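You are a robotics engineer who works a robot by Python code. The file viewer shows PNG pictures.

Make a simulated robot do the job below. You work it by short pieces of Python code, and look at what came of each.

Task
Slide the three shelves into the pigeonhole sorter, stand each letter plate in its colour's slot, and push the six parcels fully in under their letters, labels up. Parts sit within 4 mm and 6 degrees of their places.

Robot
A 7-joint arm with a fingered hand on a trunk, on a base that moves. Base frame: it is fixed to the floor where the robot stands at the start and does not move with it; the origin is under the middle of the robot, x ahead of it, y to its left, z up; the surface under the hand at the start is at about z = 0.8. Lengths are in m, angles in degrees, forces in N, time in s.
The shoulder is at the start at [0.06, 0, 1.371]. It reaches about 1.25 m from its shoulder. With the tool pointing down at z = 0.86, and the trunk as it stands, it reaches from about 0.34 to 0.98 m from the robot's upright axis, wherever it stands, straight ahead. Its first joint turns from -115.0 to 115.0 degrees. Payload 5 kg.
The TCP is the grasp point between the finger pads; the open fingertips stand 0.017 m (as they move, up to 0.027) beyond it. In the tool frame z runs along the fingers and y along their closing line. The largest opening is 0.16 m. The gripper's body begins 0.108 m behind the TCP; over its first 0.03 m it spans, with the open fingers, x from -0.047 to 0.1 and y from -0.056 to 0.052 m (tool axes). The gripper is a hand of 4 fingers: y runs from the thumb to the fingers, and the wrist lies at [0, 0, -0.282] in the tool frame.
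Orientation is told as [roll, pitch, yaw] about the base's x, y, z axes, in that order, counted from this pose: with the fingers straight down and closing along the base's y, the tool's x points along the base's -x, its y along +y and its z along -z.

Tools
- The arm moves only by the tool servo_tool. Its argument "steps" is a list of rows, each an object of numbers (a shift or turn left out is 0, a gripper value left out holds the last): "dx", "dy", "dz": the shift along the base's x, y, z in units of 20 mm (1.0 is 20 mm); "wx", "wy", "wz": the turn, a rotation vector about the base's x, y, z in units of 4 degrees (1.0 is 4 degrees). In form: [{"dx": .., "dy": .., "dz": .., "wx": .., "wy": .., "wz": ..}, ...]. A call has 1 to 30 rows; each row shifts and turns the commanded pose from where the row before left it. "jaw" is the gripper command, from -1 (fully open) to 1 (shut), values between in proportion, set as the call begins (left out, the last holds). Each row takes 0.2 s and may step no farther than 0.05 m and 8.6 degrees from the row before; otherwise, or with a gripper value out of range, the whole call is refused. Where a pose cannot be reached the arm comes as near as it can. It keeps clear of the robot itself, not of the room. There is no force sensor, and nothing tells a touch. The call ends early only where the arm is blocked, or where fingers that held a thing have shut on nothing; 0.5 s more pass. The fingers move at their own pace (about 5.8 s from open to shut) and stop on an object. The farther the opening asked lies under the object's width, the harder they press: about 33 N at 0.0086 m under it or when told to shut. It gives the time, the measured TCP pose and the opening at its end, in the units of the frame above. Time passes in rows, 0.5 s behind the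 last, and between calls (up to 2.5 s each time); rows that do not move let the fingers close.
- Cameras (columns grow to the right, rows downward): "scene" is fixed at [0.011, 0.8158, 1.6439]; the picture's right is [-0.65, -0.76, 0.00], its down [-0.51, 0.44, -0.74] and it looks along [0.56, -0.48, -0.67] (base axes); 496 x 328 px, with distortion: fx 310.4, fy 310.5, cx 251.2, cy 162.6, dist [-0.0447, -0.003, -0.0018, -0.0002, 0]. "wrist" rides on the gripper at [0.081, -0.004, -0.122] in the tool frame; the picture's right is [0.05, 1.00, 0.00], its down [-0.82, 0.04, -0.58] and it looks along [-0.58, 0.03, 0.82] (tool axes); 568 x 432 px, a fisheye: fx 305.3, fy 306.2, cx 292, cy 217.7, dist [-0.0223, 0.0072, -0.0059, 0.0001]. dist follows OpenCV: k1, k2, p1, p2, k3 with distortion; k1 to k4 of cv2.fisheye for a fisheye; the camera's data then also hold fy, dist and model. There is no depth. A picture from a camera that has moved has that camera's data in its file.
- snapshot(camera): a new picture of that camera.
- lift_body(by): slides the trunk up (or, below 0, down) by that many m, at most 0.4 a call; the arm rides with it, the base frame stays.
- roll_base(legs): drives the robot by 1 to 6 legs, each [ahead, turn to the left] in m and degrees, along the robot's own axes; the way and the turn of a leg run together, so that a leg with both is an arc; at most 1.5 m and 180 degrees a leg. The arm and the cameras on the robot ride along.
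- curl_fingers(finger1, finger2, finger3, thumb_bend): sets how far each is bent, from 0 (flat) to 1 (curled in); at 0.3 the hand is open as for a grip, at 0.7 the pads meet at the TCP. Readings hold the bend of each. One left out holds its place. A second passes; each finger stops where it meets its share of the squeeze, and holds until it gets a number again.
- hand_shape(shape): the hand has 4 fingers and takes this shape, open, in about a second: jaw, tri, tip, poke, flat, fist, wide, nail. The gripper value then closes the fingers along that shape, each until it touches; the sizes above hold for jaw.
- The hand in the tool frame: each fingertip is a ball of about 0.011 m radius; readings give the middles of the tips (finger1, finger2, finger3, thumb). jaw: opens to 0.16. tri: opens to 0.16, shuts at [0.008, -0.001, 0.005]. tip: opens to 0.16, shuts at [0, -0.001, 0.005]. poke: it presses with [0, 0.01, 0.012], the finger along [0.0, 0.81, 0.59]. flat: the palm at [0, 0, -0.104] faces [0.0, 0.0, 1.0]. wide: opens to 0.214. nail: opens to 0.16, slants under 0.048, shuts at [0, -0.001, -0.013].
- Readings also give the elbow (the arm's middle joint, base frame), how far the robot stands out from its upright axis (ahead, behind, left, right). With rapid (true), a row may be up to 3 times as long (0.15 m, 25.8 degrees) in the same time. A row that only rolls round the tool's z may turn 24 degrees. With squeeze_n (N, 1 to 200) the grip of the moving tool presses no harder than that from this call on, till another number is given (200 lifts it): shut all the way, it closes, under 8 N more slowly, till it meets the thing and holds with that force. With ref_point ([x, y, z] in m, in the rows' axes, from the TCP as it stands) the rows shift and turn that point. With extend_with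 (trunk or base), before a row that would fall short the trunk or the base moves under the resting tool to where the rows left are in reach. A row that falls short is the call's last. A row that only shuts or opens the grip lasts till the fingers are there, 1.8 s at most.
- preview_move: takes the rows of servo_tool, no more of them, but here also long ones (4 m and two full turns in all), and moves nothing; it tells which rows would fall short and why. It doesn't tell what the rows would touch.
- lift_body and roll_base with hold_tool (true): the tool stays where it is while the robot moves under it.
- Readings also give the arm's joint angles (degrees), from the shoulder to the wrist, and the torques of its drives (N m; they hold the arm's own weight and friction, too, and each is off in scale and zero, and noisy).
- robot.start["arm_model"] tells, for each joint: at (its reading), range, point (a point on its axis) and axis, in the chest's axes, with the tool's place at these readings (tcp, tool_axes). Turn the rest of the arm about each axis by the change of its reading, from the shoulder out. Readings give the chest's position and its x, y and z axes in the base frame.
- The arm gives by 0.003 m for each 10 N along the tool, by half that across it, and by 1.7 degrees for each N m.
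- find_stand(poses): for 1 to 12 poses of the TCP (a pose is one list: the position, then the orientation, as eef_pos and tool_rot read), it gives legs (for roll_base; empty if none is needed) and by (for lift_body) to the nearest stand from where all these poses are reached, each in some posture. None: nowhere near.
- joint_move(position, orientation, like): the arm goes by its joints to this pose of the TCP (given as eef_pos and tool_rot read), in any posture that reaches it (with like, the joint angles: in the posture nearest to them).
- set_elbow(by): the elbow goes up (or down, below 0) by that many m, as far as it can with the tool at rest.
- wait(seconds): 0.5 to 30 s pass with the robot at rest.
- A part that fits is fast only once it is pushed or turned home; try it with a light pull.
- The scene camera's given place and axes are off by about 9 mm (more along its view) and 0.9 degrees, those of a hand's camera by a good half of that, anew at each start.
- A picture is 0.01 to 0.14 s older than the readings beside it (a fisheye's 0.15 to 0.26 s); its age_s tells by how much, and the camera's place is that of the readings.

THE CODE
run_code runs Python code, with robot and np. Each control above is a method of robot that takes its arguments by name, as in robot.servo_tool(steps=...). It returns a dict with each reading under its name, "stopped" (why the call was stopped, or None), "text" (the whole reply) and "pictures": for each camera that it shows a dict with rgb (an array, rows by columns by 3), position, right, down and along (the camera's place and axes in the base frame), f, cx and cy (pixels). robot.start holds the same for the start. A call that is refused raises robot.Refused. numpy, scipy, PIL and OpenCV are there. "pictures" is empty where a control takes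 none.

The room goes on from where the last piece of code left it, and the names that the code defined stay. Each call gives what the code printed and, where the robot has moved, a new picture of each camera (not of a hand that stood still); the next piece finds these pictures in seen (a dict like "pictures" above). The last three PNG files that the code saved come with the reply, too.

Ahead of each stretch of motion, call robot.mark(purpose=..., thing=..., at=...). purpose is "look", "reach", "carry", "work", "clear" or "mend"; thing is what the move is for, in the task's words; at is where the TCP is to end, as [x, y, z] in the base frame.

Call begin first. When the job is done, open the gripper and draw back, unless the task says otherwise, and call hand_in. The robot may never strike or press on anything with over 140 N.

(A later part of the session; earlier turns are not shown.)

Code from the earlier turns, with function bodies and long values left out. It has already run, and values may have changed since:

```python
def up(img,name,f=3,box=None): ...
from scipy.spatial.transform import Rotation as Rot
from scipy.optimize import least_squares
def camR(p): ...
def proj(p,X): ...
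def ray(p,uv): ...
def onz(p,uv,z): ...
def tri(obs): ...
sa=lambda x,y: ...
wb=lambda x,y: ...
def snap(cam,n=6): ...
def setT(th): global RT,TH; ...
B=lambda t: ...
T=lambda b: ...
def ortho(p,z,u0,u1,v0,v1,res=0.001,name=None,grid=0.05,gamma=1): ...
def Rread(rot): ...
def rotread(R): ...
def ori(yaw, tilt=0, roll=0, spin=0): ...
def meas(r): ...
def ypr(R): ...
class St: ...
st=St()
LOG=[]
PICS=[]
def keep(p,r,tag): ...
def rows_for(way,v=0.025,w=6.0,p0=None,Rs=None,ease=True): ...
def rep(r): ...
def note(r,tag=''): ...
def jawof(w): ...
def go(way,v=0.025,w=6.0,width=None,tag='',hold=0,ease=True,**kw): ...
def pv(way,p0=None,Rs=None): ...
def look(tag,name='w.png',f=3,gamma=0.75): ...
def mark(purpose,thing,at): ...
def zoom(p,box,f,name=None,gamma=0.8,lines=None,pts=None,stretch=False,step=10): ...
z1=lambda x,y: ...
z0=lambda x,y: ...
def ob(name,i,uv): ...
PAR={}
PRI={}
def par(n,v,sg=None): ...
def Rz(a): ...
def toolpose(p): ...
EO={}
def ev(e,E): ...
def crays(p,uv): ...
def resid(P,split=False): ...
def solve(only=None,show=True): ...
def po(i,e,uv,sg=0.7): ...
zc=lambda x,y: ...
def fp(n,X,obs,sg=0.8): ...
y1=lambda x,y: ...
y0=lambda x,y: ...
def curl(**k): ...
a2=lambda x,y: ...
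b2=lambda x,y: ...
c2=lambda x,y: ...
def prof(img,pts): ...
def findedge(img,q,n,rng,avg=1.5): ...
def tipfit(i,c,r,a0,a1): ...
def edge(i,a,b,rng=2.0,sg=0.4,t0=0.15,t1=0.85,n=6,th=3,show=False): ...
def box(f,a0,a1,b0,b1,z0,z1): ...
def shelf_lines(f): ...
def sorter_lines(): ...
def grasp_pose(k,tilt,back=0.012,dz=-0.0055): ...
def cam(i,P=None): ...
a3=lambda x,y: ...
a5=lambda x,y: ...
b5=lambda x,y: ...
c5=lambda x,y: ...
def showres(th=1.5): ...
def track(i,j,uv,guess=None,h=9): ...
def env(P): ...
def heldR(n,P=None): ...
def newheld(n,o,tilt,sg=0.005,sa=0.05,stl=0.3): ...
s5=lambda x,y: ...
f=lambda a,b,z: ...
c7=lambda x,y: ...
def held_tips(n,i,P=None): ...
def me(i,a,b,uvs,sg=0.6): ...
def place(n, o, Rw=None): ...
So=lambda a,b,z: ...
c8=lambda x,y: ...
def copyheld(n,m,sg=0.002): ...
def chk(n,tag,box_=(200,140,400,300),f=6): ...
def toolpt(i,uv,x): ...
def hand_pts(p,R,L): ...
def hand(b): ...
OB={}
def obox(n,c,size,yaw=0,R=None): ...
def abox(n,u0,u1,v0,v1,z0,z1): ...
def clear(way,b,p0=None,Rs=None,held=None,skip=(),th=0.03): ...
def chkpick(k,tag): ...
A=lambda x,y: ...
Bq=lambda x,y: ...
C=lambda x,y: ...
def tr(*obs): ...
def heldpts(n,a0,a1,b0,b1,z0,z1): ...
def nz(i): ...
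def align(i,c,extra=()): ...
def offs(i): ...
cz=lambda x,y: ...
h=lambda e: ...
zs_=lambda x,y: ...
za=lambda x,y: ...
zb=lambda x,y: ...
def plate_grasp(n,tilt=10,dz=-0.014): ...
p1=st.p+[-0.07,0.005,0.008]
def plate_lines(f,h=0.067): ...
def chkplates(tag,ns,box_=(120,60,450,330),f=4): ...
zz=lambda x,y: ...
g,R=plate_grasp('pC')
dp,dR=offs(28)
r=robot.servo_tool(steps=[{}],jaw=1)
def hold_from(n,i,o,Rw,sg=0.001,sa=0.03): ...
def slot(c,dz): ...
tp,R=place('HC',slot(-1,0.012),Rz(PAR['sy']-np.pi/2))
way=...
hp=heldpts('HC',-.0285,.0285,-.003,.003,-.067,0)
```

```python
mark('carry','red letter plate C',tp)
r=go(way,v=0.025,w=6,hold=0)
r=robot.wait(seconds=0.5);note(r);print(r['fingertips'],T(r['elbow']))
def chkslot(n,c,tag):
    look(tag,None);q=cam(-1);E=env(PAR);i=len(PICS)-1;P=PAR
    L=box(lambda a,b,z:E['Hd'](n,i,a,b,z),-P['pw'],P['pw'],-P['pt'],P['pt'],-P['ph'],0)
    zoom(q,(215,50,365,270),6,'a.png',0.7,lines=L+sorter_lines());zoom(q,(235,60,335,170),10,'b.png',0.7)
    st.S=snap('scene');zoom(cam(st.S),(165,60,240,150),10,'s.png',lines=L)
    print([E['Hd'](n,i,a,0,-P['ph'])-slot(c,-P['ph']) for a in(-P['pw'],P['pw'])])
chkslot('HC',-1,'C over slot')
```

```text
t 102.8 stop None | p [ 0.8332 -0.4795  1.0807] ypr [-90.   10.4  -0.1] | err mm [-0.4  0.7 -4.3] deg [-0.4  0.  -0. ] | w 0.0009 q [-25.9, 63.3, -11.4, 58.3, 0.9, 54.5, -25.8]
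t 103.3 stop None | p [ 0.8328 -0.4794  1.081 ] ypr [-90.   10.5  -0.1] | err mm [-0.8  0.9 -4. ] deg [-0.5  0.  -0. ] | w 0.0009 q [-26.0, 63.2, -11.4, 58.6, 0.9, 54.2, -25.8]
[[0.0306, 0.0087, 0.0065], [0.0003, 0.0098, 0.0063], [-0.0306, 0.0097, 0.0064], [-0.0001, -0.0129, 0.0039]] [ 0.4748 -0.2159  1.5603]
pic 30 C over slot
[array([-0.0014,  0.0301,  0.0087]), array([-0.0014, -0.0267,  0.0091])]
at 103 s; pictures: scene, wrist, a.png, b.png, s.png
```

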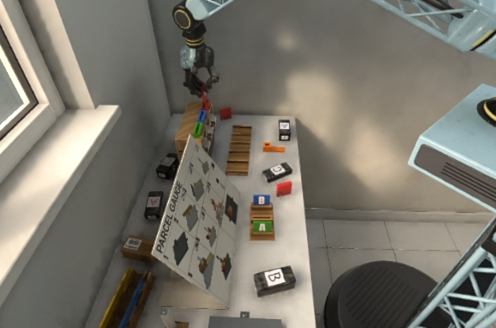

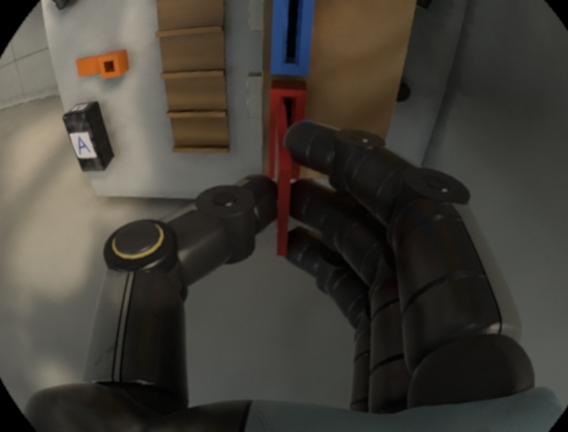

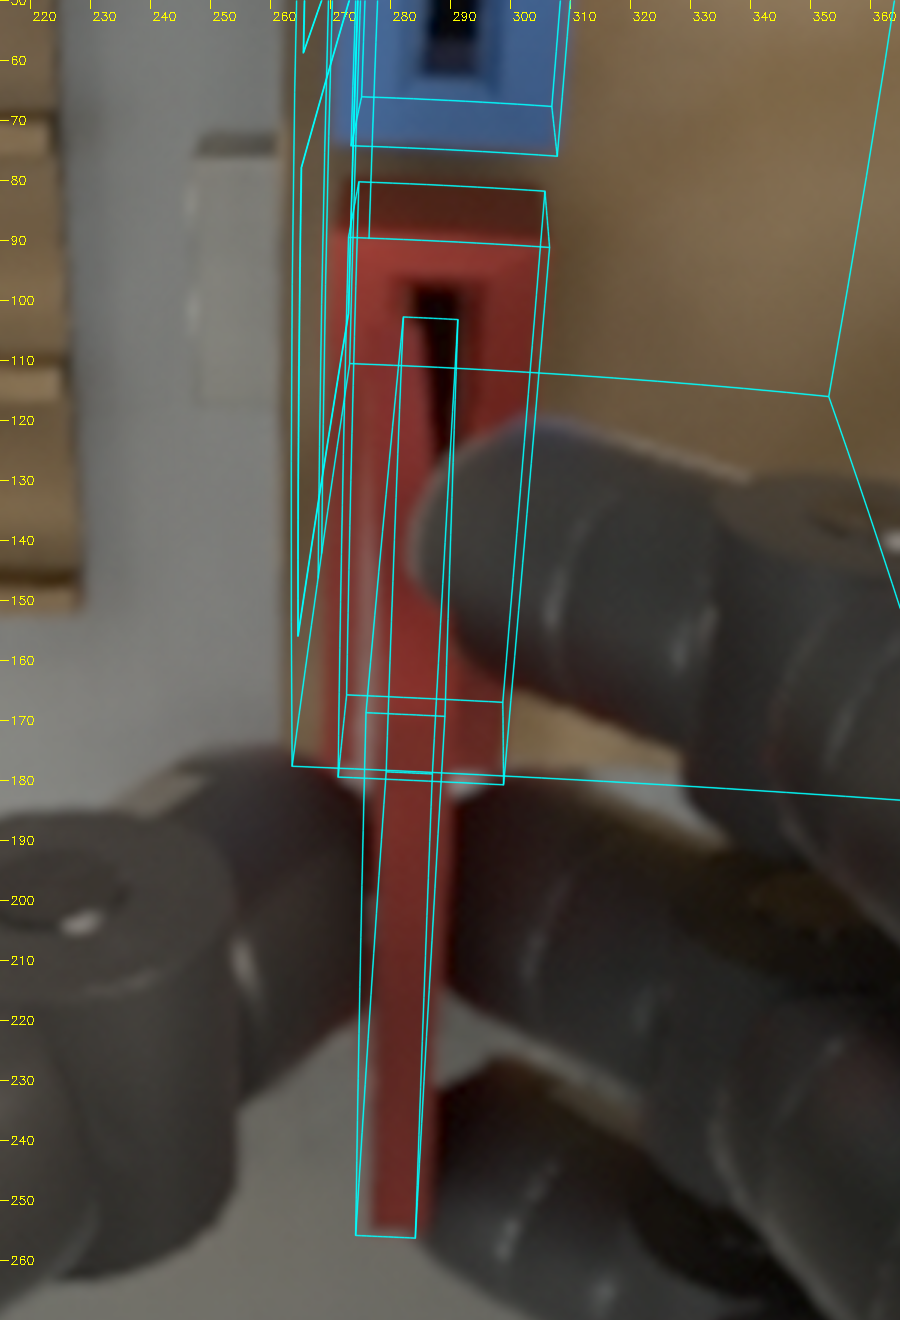

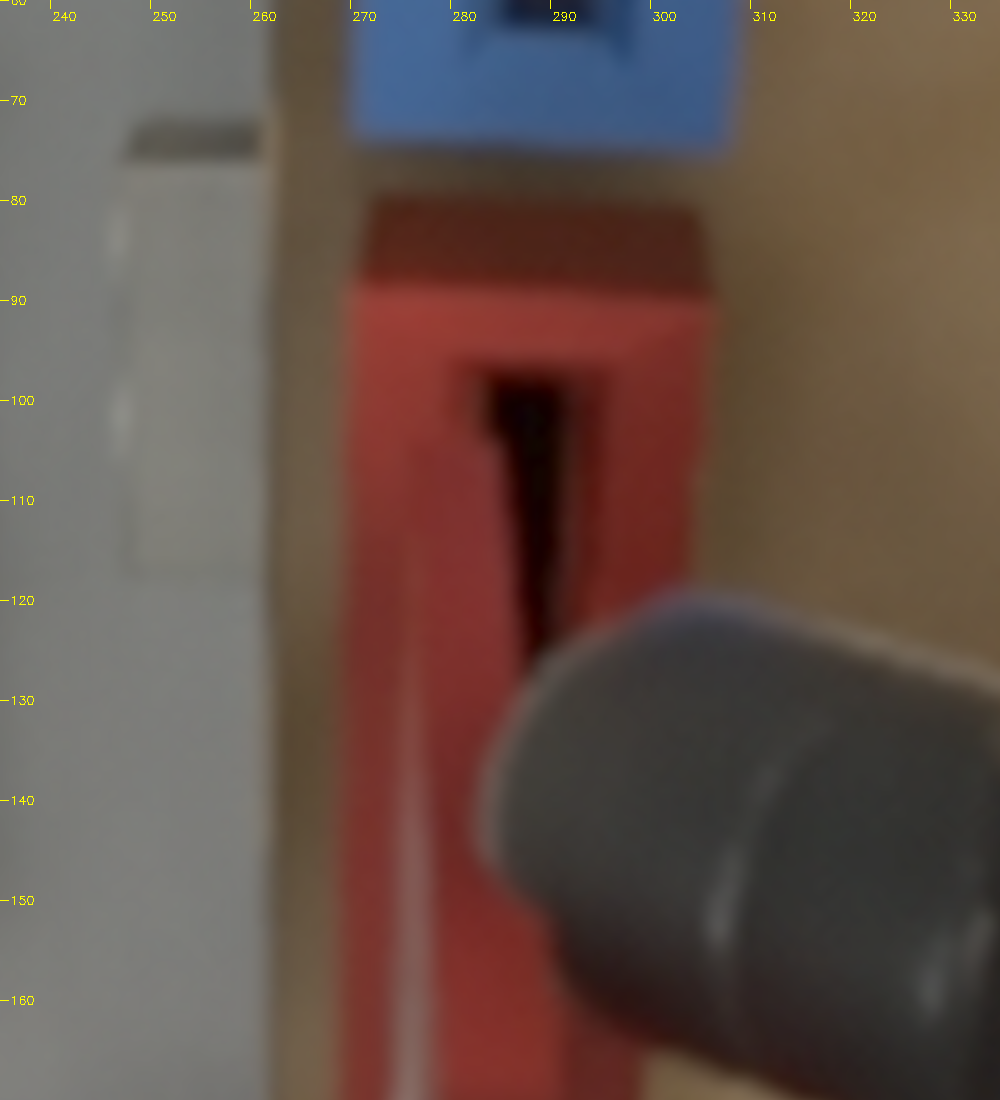

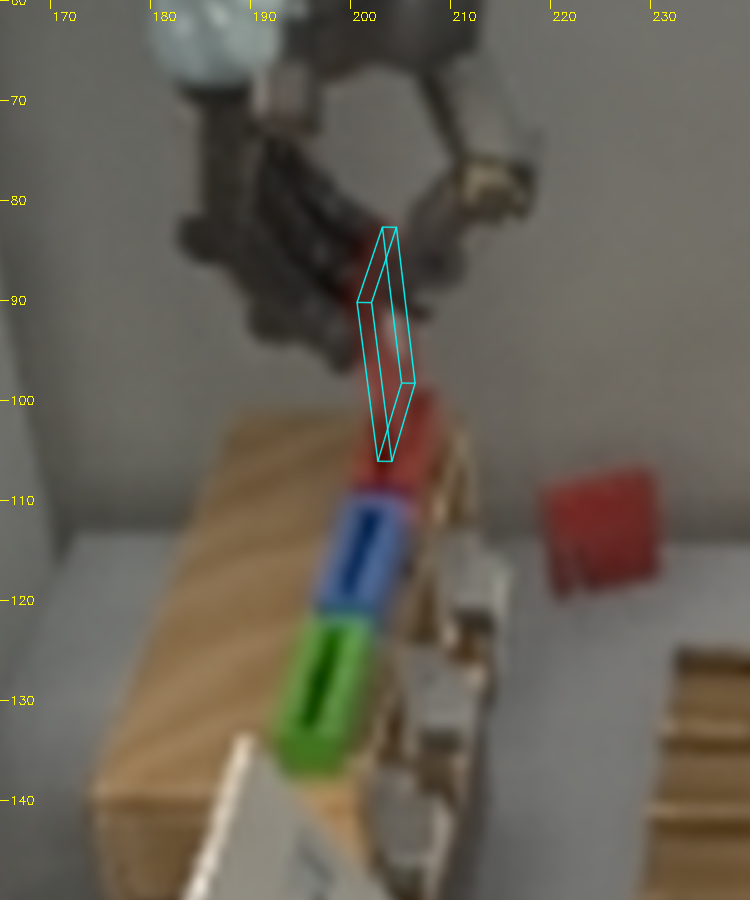

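```python
zz=lambda x,y:np.array([235+x/10,60+y/10]);i=30;h=lambda e:"Hd('HC',30,%s)"%e
PRI['HCr']=(0,0.2);PRI['pt']=(0.003,0.0002);PAR['pt']=0.0029
me(i,h('-pw,pt,0'),h('-pw,pt,-ph'),[zz(514,520),zz(523,590),zz(531,645)],0.4)
za=lambda x,y:np.array([215+x/6,50+y/6])
po(i,h('pw,-pt,0'),za(370,1229));po(i,h('pw,pt,0'),za(431,1231));me(i,h('-pw,pt,0'),h('pw,pt,0'),[za(455,850),za(446,1000)]);me(i,h('-pw,-pt,0'),h('pw,-pt,0'),[za(377,850),za(374,1050)])
def slotfit(i,c,rng=3.5):
    m='%g*pit'%c
    for a,b,t0,t1 in [('So(sl_u0,%s+sl_w,z5)','So(sl_u1,%s+sl_w,z5)',.2,.8),('So(sl_u0,%s+sl_w,z4)','So(sl_u1,%s+sl_w,z4)',.2,.8),('So(sl_u0,%s+sl_w,z5)','So(sl_u0,%s-sl_w,z5)',.05,.8),('So(sl_u1,%s+sl_w,z5)','So(sl_u1,%s-sl_w,z5)',.03,.2),('So(0,%s+pit/2,z4)','So(0,%s-0.02,z4)',.05,.9)]: edge(i,a%m,b%m,t0=t0,t1=t1,rng=rng,show=True)
slotfit(30,-1)
for c,n in[(1,'t1'),(0,'t2'),(-1,'t3')]: par(n,-0.0185)
edge(30,'So(t3,-pit+tw,zg+0.0023)','So(t3,-pit-tw,zg+0.0023)',th=0.5,rng=3,show=True);edge(30,'So(t2,0,zg+0.0023)','So(t2,-tw,zg+0.0023)',th=0.5,rng=3,show=True)
po(30,"Pt('oh')",(111,66),1)
solve(lambda k:k[:2] in('HC','sl','t2','t3') and k!='sl' or nz(30)(k))
def tab_lines(): return sum([shelf_lines(lambda a,b,z:So(a+PAR[n]+PAR['tl'],b+c*PAR['pit'],z+PAR['zg']+0.0023))[12:] for c,n in[(1,'t1'),(0,'t2'),(-1,'t3')]],[])
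zoom(cam(30),(225,0,315,130),8,'a.png',0.7,lines=tab_lines(),stretch=True)
zoom(cam(28),(0,280,100,400),9,'b.png',0.7,lines=tab_lines()+sorter_lines())
dp,dR=offs(30);print(dp,Rot.from_matrix(dR).as_rotvec(degrees=True))
tp,R=place('HC',slot(-1,0.002),Rz(PAR['sy']-np.pi/2));print(tp,ypr(R))
```

```text
So(sl_u0,-1*pit+sl_w,z5) So(sl_u1,-1*pit+sl_w,z5) [-1.  -1.1 -1.1 -1.2 -0.9 -1. ]
So(sl_u0,-1*pit+sl_w,z4) So(sl_u1,-1*pit+sl_w,z4) [-1.1 -1.  -1.  -0.9 -1.  -1.1]
So(sl_u0,-1*pit+sl_w,z5) So(sl_u0,-1*pit-sl_w,z5) [ 3.1  2.9  3.1 -2.9 -3.  -3. ]
So(sl_u1,-1*pit+sl_w,z5) So(sl_u1,-1*pit-sl_w,z5) [0.  0.2 0.1 0.2 0.8 0.6]
So(0,-1*pit+pit/2,z4) So(0,-1*pit-0.02,z4) [1.2 2.3 2.1 2.1 1.3 1.3]
So(t3,-pit+tw,zg+0.0023) So(t3,-pit-tw,zg+0.0023) [ 1.  -1.8 -1.5  0.9 -1.9 -1.5]
So(t2,0,zg+0.0023) So(t2,-tw,zg+0.0023) [-0.9 -2.9 -2.6 -1.2 -1.1 -2.9]
rms 0.72 sl_u0 0.0073±0.3; sl_u1 0.0281±0.3; sl_w 0.0351±0.1; HCx -0.0020±0.8; HCy 0.0007±0.1; HCz -0.0077±0.8; HCt 0.1785±24.9; HCw 0.0038±7.1; HCr -0.0706±6.1; t2 -0.0161±0.4; t3 -0.0167±0.4
[-0.0005  0.0016 -0.0029] [-0.4721  0.0134 -0.0322]
[ 0.8334 -0.4805  1.0755] [-90.1932  10.2129   4.0424]
at 103 s; pictures: a.png, b.png
```

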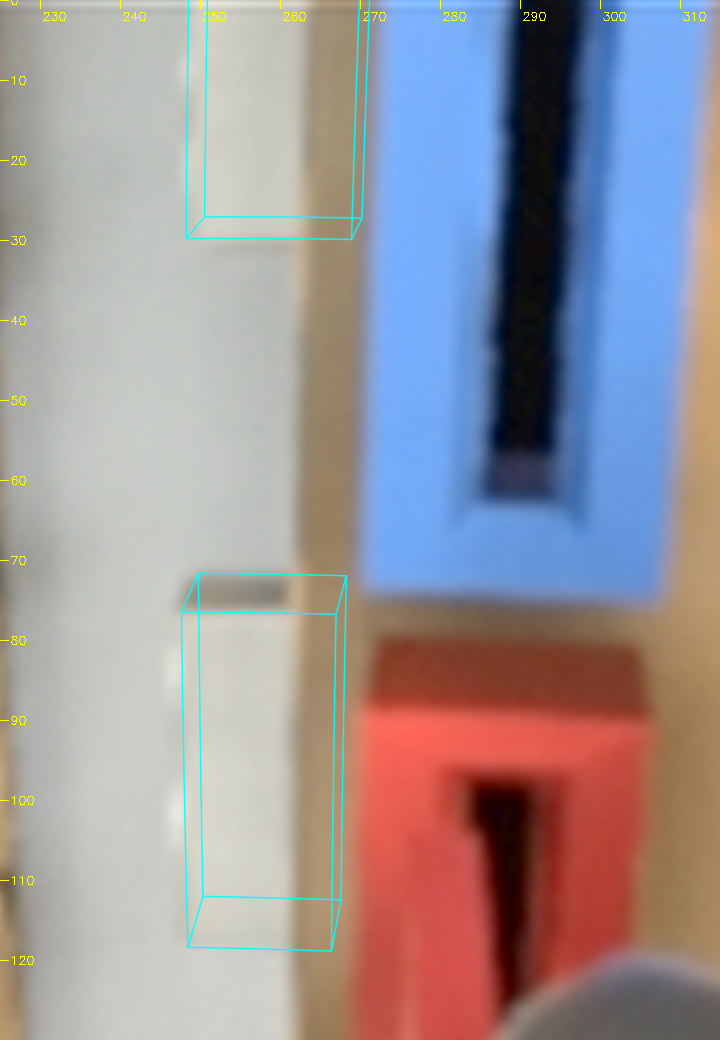

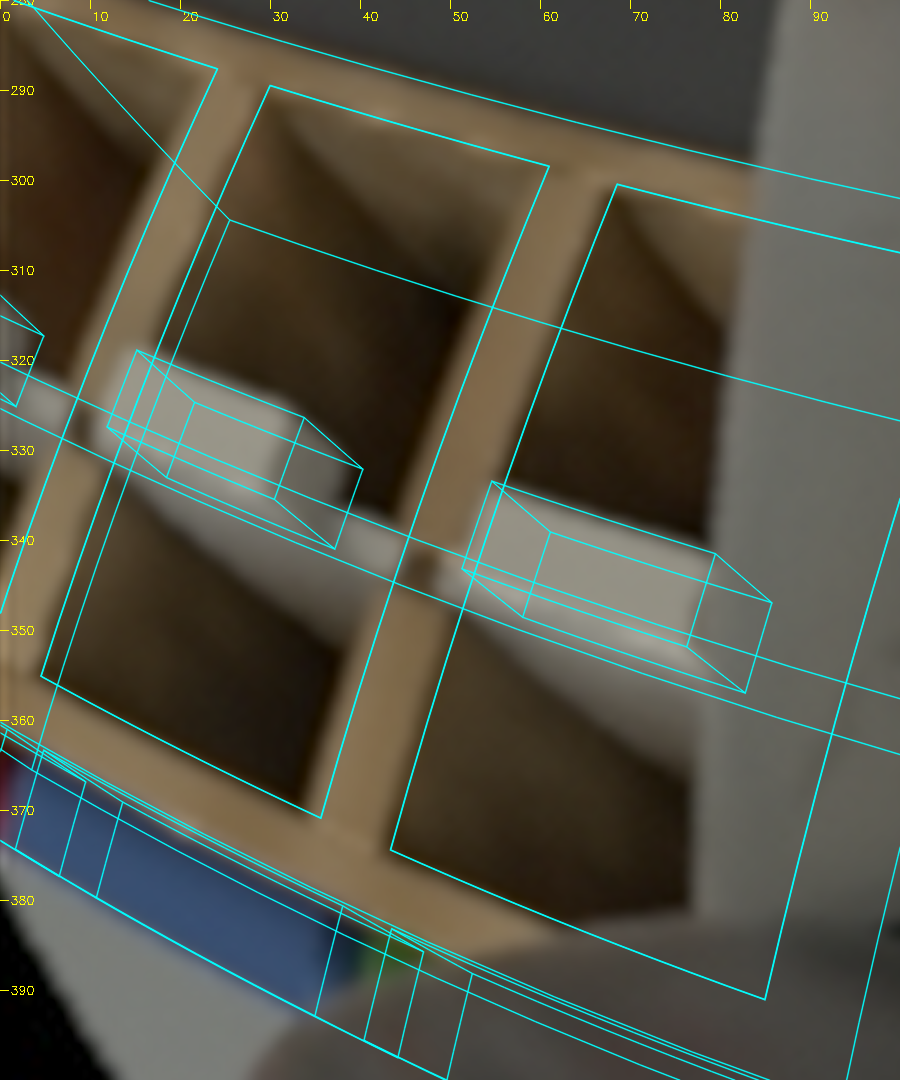

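```python
del EO[(30,'So(sl_u0,-1*pit+sl_w,z5)','So(sl_u0,-1*pit-sl_w,z5)',.05)]
me(30,'So(sl_u0,-pit,z5)','So(sl_u0,0,z5)',[(270.2,92),(269.4,120),(268.7,160),(272.3,10),(270.3,70)],0.4)
me(30,'So((sl_u0+sl_u1)/2,-pit,z5-0.004)','So((sl_u0+sl_u1)/2,0,z5-0.004)',[(287.6,100),(289.9,55),(292.8,5)],0.4)
solve(lambda k:k[:2] in('HC','sl','t2','t3') and k!='sl' or nz(30)(k))
dp,dR=offs(30);print(dp)
tp,R=place('HC',slot(-1,0.001),Rz(PAR['sy']-np.pi/2));tp=tp-dp;R=dR.T@R
r=go([(tp+[0,0,0.005],R),(tp,R)],v=0.004,w=2.5,hold=1)
chkslot('HC',-1,'C at slot')
```

```text
rms 0.66 sl_u0 0.0065±0.2; sl_u1 0.0283±0.2; sl_w 0.0350±0.1; HCx -0.0020±0.8; HCy 0.0007±0.1; HCz -0.0077±0.8; HCt 0.1785±24.9; HCw 0.0038±7.1; HCr -0.0706±6.1; t2 -0.0159±0.4; t3 -0.0165±0.4
[-0.0002  0.0016 -0.0029]
t 104.6 stop None | p [ 0.833  -0.4827  1.0745] ypr [-90.1  10.    4.2] | err mm [-0.3 -0.6 -2.9] deg [-0.3 -0.2  0.1] | w 0.0009 q [-24.7, 61.6, -10.0, 62.9, 2.2, 47.8, -26.9]
pic 31 C at slot
[array([-0.0007,  0.0274,  0.0014]), array([-0.0004, -0.0295,  0.0012])]
at 105 s; pictures: scene, wrist, a.png, b.png, s.png
```

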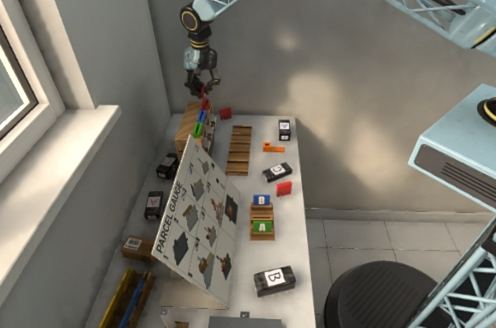

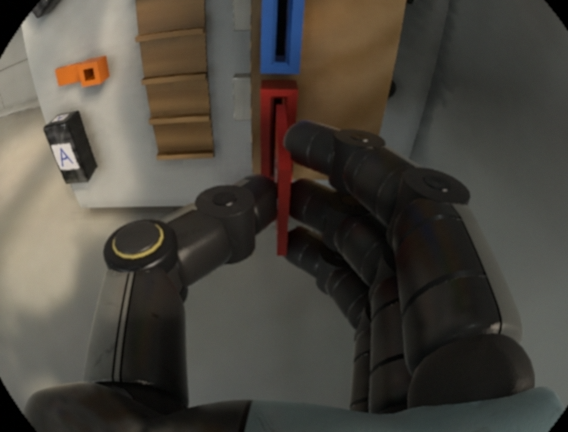

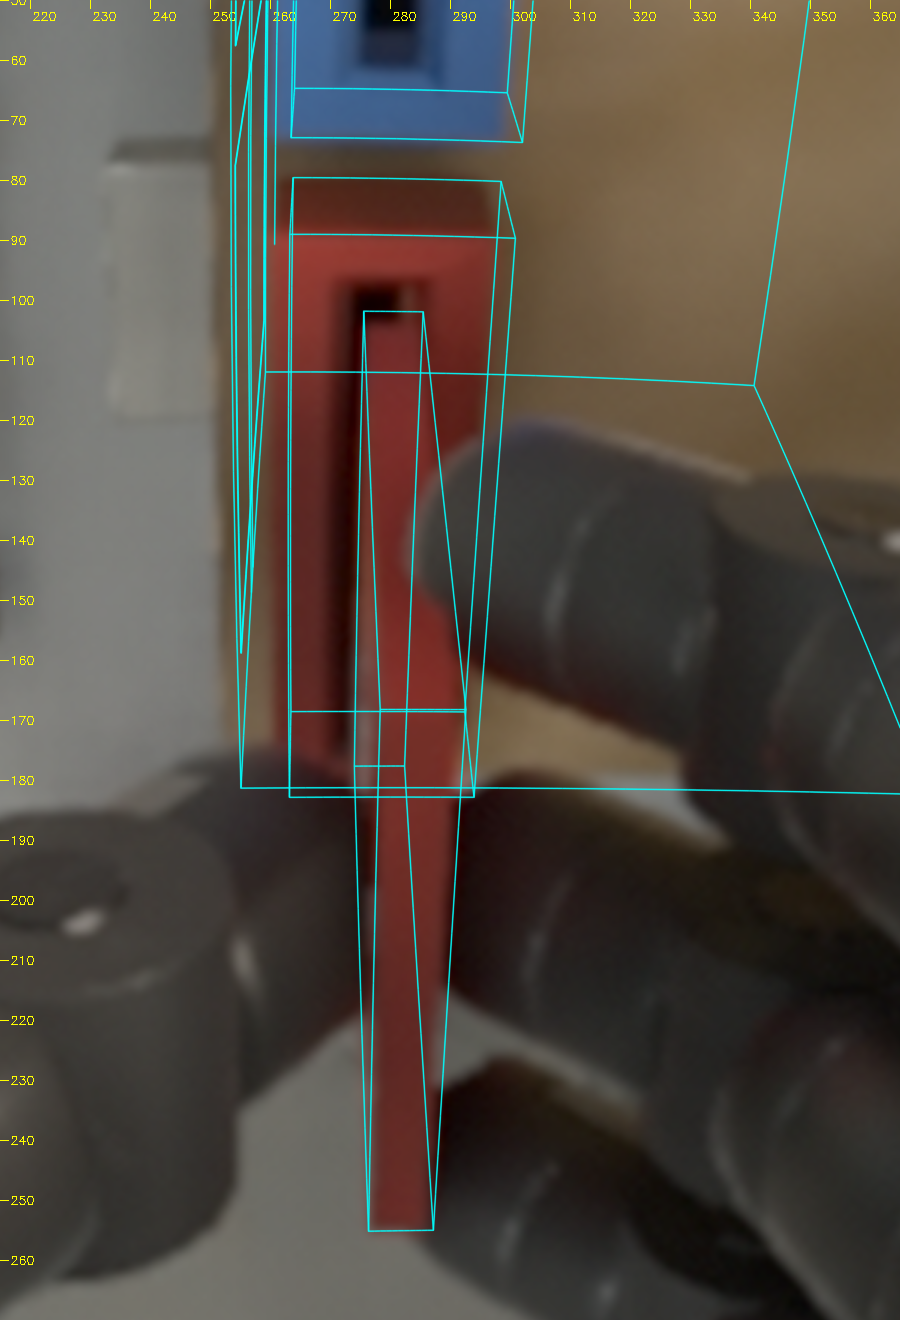

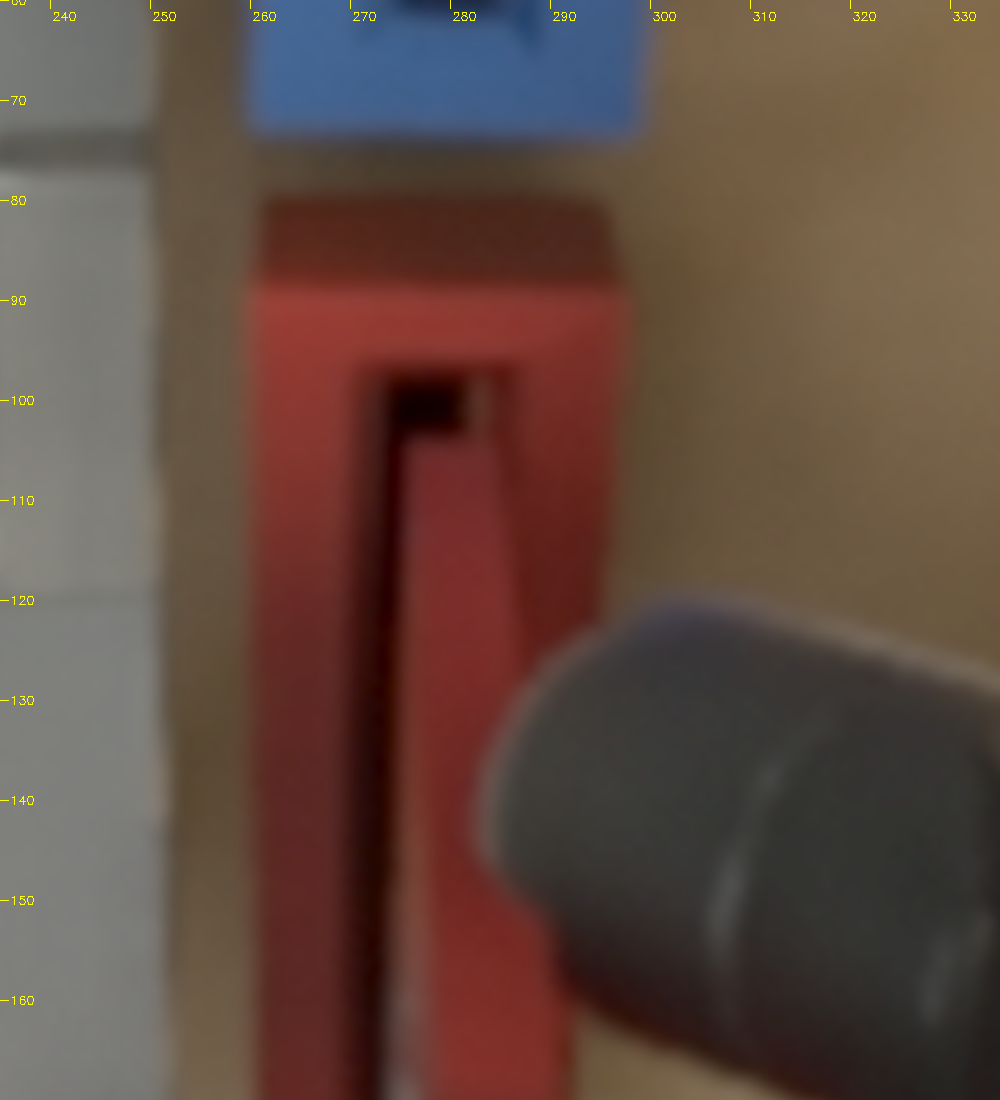

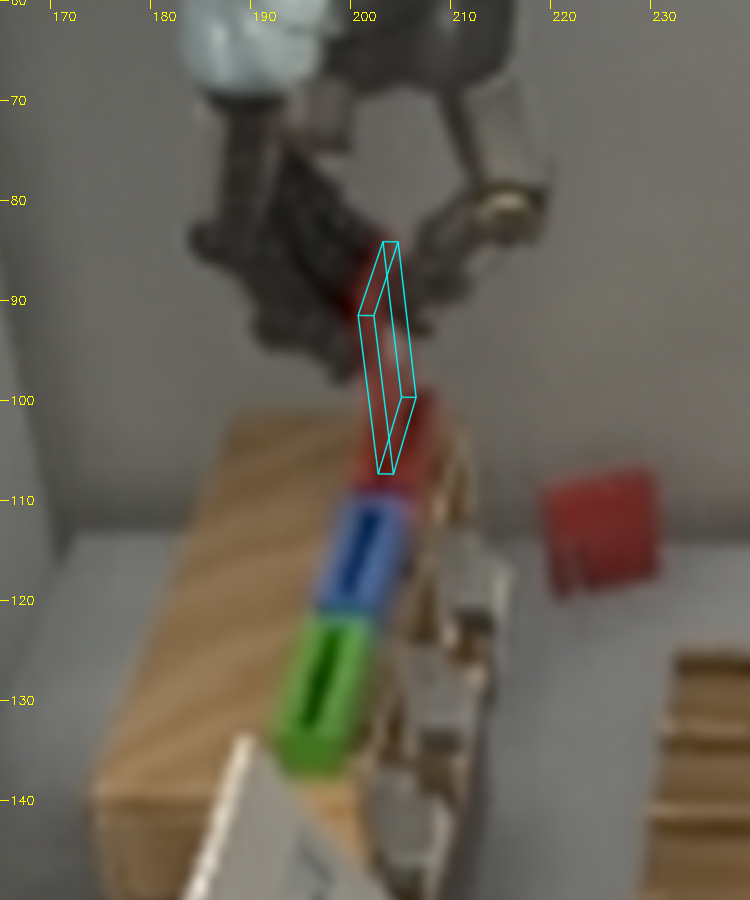

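```python
p0=st.p+[-0.001,0.0012,0]
mark('work','red letter plate C',p0+[0,0,-0.022])
r=go([(p0+[0,0,-0.002],None),(p0+[0,0,-0.022],None)],v=0.005,hold=1);print(r['fingertips'],r['joint torques'],LOG[-2][1]['joint torques'])
chkslot('HC',-1,'C in slot')
```

```text
t 106.1 stop None | p [ 0.8325 -0.4819  1.0532] ypr [-90.1  10.    4. ] | err mm [ 0.2 -1.  -2.2] deg [-0.3  0.   0.1] | w 0.001 q [-24.7, 63.0, -9.9, 62.8, 2.1, 46.5, -26.7]
[[0.0306, 0.0087, 0.0065], [0.0003, 0.0098, 0.0063], [-0.0306, 0.0097, 0.0064], [-0.0003, -0.0119, 0.0029]] [0.93, -63.38, -2.42, -15.75, -0.19, -0.61, 0.33] [-0.24, -63.86, -2.87, -15.93, -0.21, -0.67, 0.43]
pic 32 C in slot
[array([-0.001 ,  0.0274, -0.0198]), array([-0.0008, -0.0294, -0.02  ])]
at 106 s; pictures: scene, wrist, a.png, b.png, s.png
```

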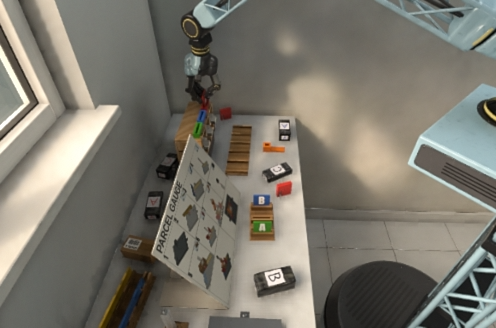

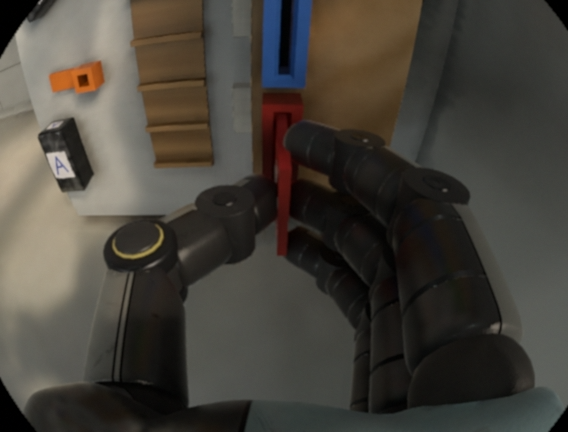

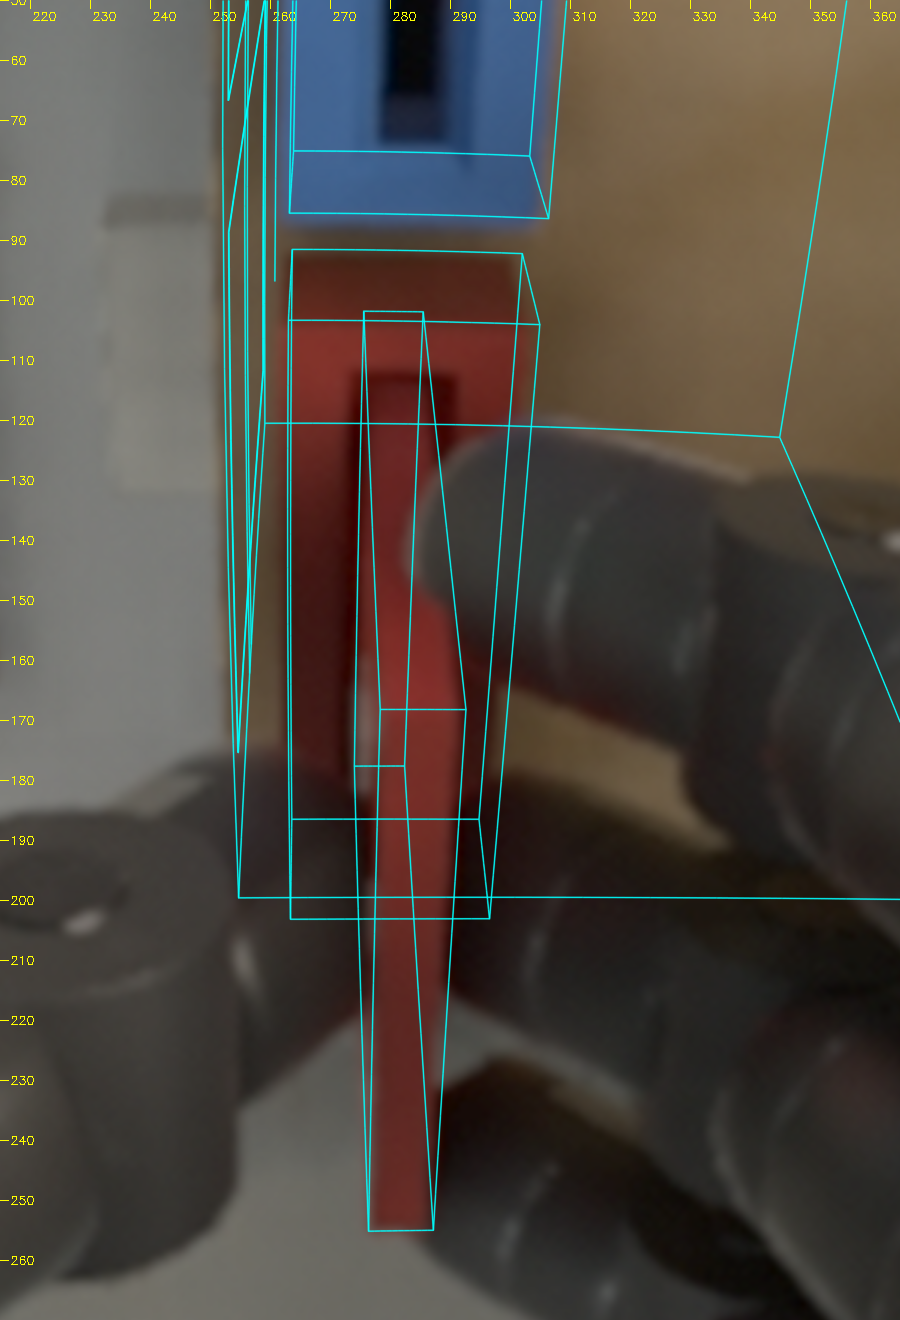

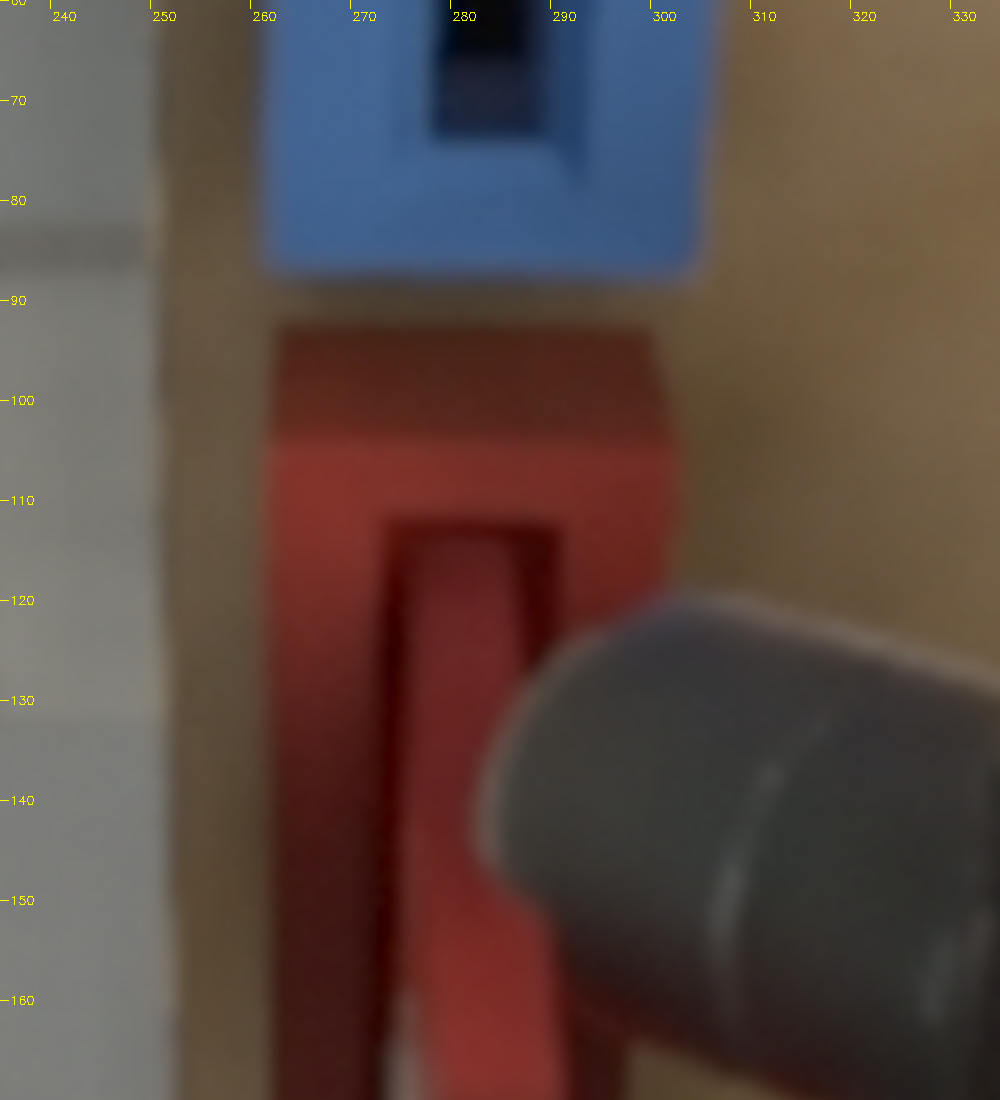

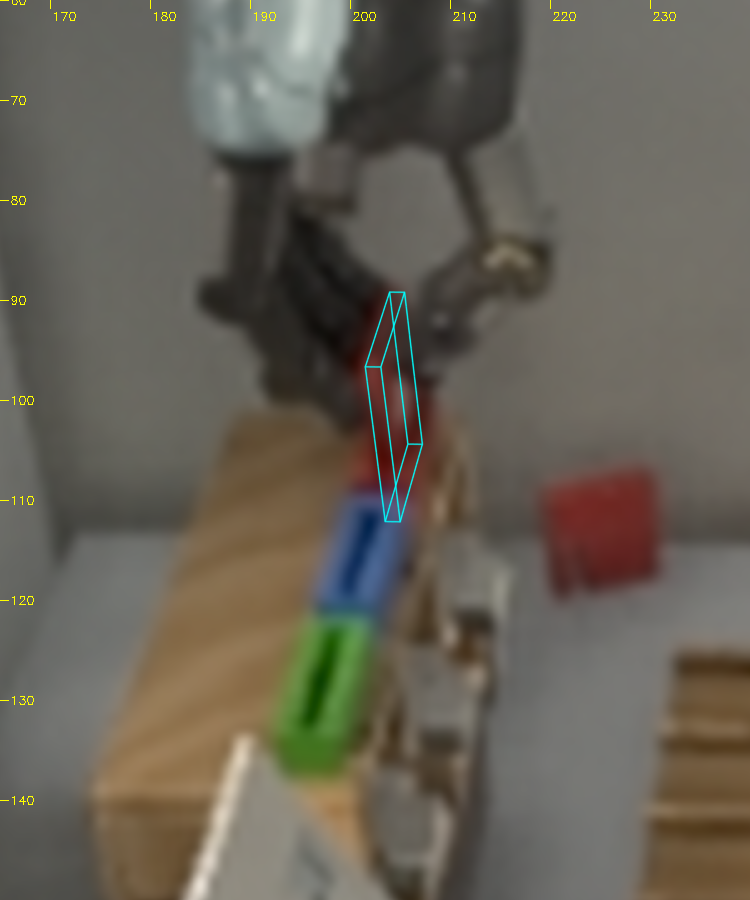

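```python
r=go([(st.p+[0,0,-0.005],None)],v=0.005);print(r['fingertips'],r['joint torques'])
look('C pressed',None);zoom(cam(-1),(215,50,365,270),4,'a.png',0.7);print(cam(-1)['tp'],cam(-2)['tp'])
```

```text
t 106.5 stop None | p [ 0.8329 -0.4819  1.0527] ypr [-90.1  10.    4.2] | err mm [ 0.6 -1.1  2.3] deg [-0.3 -0.2  0.1] | w 0.0012 q [-24.6, 63.2, -9.8, 62.7, 2.1, 46.4, -26.7]
[[0.0306, 0.0087, 0.0065], [0.0003, 0.0098, 0.0063], [-0.0306, 0.0097, 0.0064], [-0.0003, -0.0119, 0.0029]] [1.11, -53.51, -0.81, -11.81, -0.24, -0.46, 0.18]
pic 33 C pressed
[ 0.8327 -0.4814  1.0531] [ 0.8323 -0.4818  1.0536]
at 107 s; pictures: scene, wrist, a.png
```

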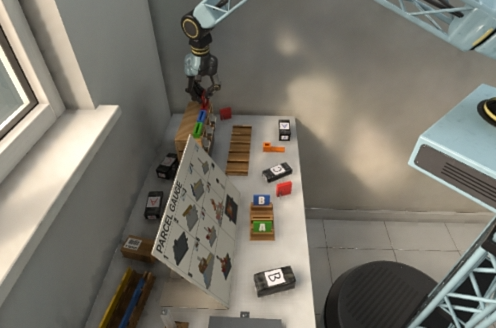

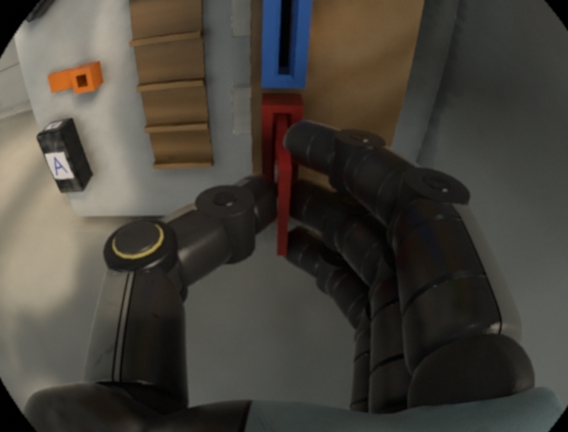

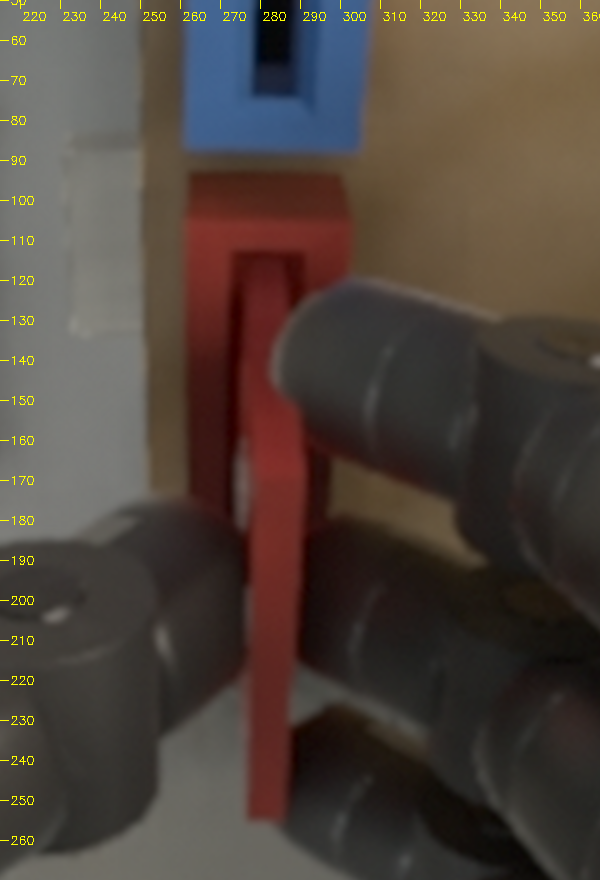

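```python
PAR['ph']=0.064;PRI['ph']=(0.064,0.0005)
obox('qC',So(0.0174,-PAR['pit'],1.03),[.006,.057,.064])
def next_plate(n,prev,name,hn,c):
    g,R=plate_grasp(n)
    mark('clear',prev,st.p+[0,0,0.045])
    r=go([(st.p+[0,0,0.004],None)],width=0.024,hold=2)
    way=[(st.p+[0,0,0.04],None),(st.p+[-0.05,0.02,0.045],ori(-80,10)),([0.65,g[1]-0.1,1.02],ori(-25,10)),(g+[0,0,0.06],R),(g+[0,0,0.03],R)]
    gg=g+[0,-0.0008,0.0015]
    mark('reach',name,g)
    assert clear(way+[(gg,R)],[.65]*4)>0
    go(way,v=0.028,w=7);go([(gg,R)],v=0.015)
    e=meas(st.last)[0]-g;print('off',e)
    assert np.abs(e[:2]).max()<0.003
    r=robot.servo_tool(steps=[{}],jaw=1);note(r);print(r['fingertips'])
    look('gripped '+n,None);i=len(PICS)-1
    hold_from(hn,i,[PAR[n+'_u'],PAR[n+'_v'],PAR['pz']],Rz(PAR[n+'_y']+np.pi/2))
    par(hn+'y',PAR['HCy'],0.001);par(hn+'r',PAR['HCr'],0.1)
    tp,R=place(hn,slot(c,0.008),Rz(PAR['sy']-np.pi/2));tp=tp+[0,-0.0008,0.003]
    way=[(st.p+[0,0,0.04],None),(st.p+[0,-0.003,0.08],None),([0.66,-0.24,1.06],ori(-35,10)),(tp+[-0.06,0.0,0.02],R),(tp,R)]
    del OB[n];assert clear(way,[.7]*4,held=heldpts(hn,-.0285,.0285,-.003,.003,-.064,0),skip=('prack',))>0
    mark('carry',name,tp)
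    go(way,v=0.025,w=6);r=robot.wait(seconds=0.5);note(r)
    chkslot(hn,c,n+' over slot')
next_plate('pB','red letter plate C','blue letter plate B','HB',0)
```

```text
t 107.6 stop None | p [ 0.834  -0.4807  1.0527] ypr [-90.1  10.    4.1] | err mm [ 1.7  0.2 -1.7] deg [-0.3 -0.1  0.1] | w 0.0202 q [-24.7, 63.1, -9.8, 62.8, 2.1, 46.4, -26.6]
clear: pB-f1.3.0 6@100%, qC-f3.3.0 6@0%, slots-f1.3.0 20@0%, prack-f1.3.0 21@100%
t 112.5 stop None | p [ 0.6024 -0.1459  0.8939] ypr [ 2.6 10.   0. ] | err mm [-1.2 -1.5 -0.6] deg [ 0.   0.  -0.3] | w 0.0254 q [-34.6, 54.7, 0.4, 119.4, -29.6, -4.3, -74.7]
t 113.6 stop None | p [ 0.6024 -0.1469  0.864 ] ypr [2.6 9.9 0. ] | err mm [-1.2 -1.7 -2. ] deg [-0.   0.1 -0.3] | w 0.0254 q [-35.8, 58.2, -0.9, 117.7, -29.3, -6.4, -74.4]
off [-0.0012 -0.0025 -0.0005]
t 115.3 stop None | p [ 0.6028 -0.1466  0.8641] ypr [ 2.6 10.   0. ] | err mm [-0.8 -1.4 -1.9] deg [ 0.   0.  -0.3] | w 0.0 q [-35.8, 58.2, -0.9, 117.7, -29.3, -6.4, -74.4]
[[0.03, 0.0097, 0.0067], [0.0003, 0.0105, 0.0053], [-0.0305, 0.0105, 0.0061], [-0.0006, -0.0119, 0.0043]]
pic 34 gripped pB
HB [-0.0029 -0.0001 -0.0078] [9.9902 0.2305 0.0618]
clear: slots-held 11@100%, table-held 11@0%, qC-f3.3.0 20@100%, sorter-held 28@100%
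t 120.5 stop None | p [ 0.831  -0.3973  1.0793] ypr [-90.4  10.3   3.9] | err mm [-2.1  3.  -2. ] deg [-0.3  0.1 -0.2] | w 0.0 q [-32.3, 57.3, -13.2, 72.0, 4.1, 44.0, -22.7]
t 121.0 stop None | p [ 0.8301 -0.4     1.0791] ypr [-90.3  10.2   4.2] | err mm [-3.   0.3 -2.2] deg [-0.3 -0.2 -0.1] | w 0.0 q [-32.2, 57.2, -13.1, 72.2, 4.1, 43.7, -22.8]
pic 35 pB over slot
[array([-0.0028,  0.0286,  0.009 ]), array([-0.0029, -0.0282,  0.0093])]
at 121 s; pictures: scene, wrist, a.png, b.png, s.png
```

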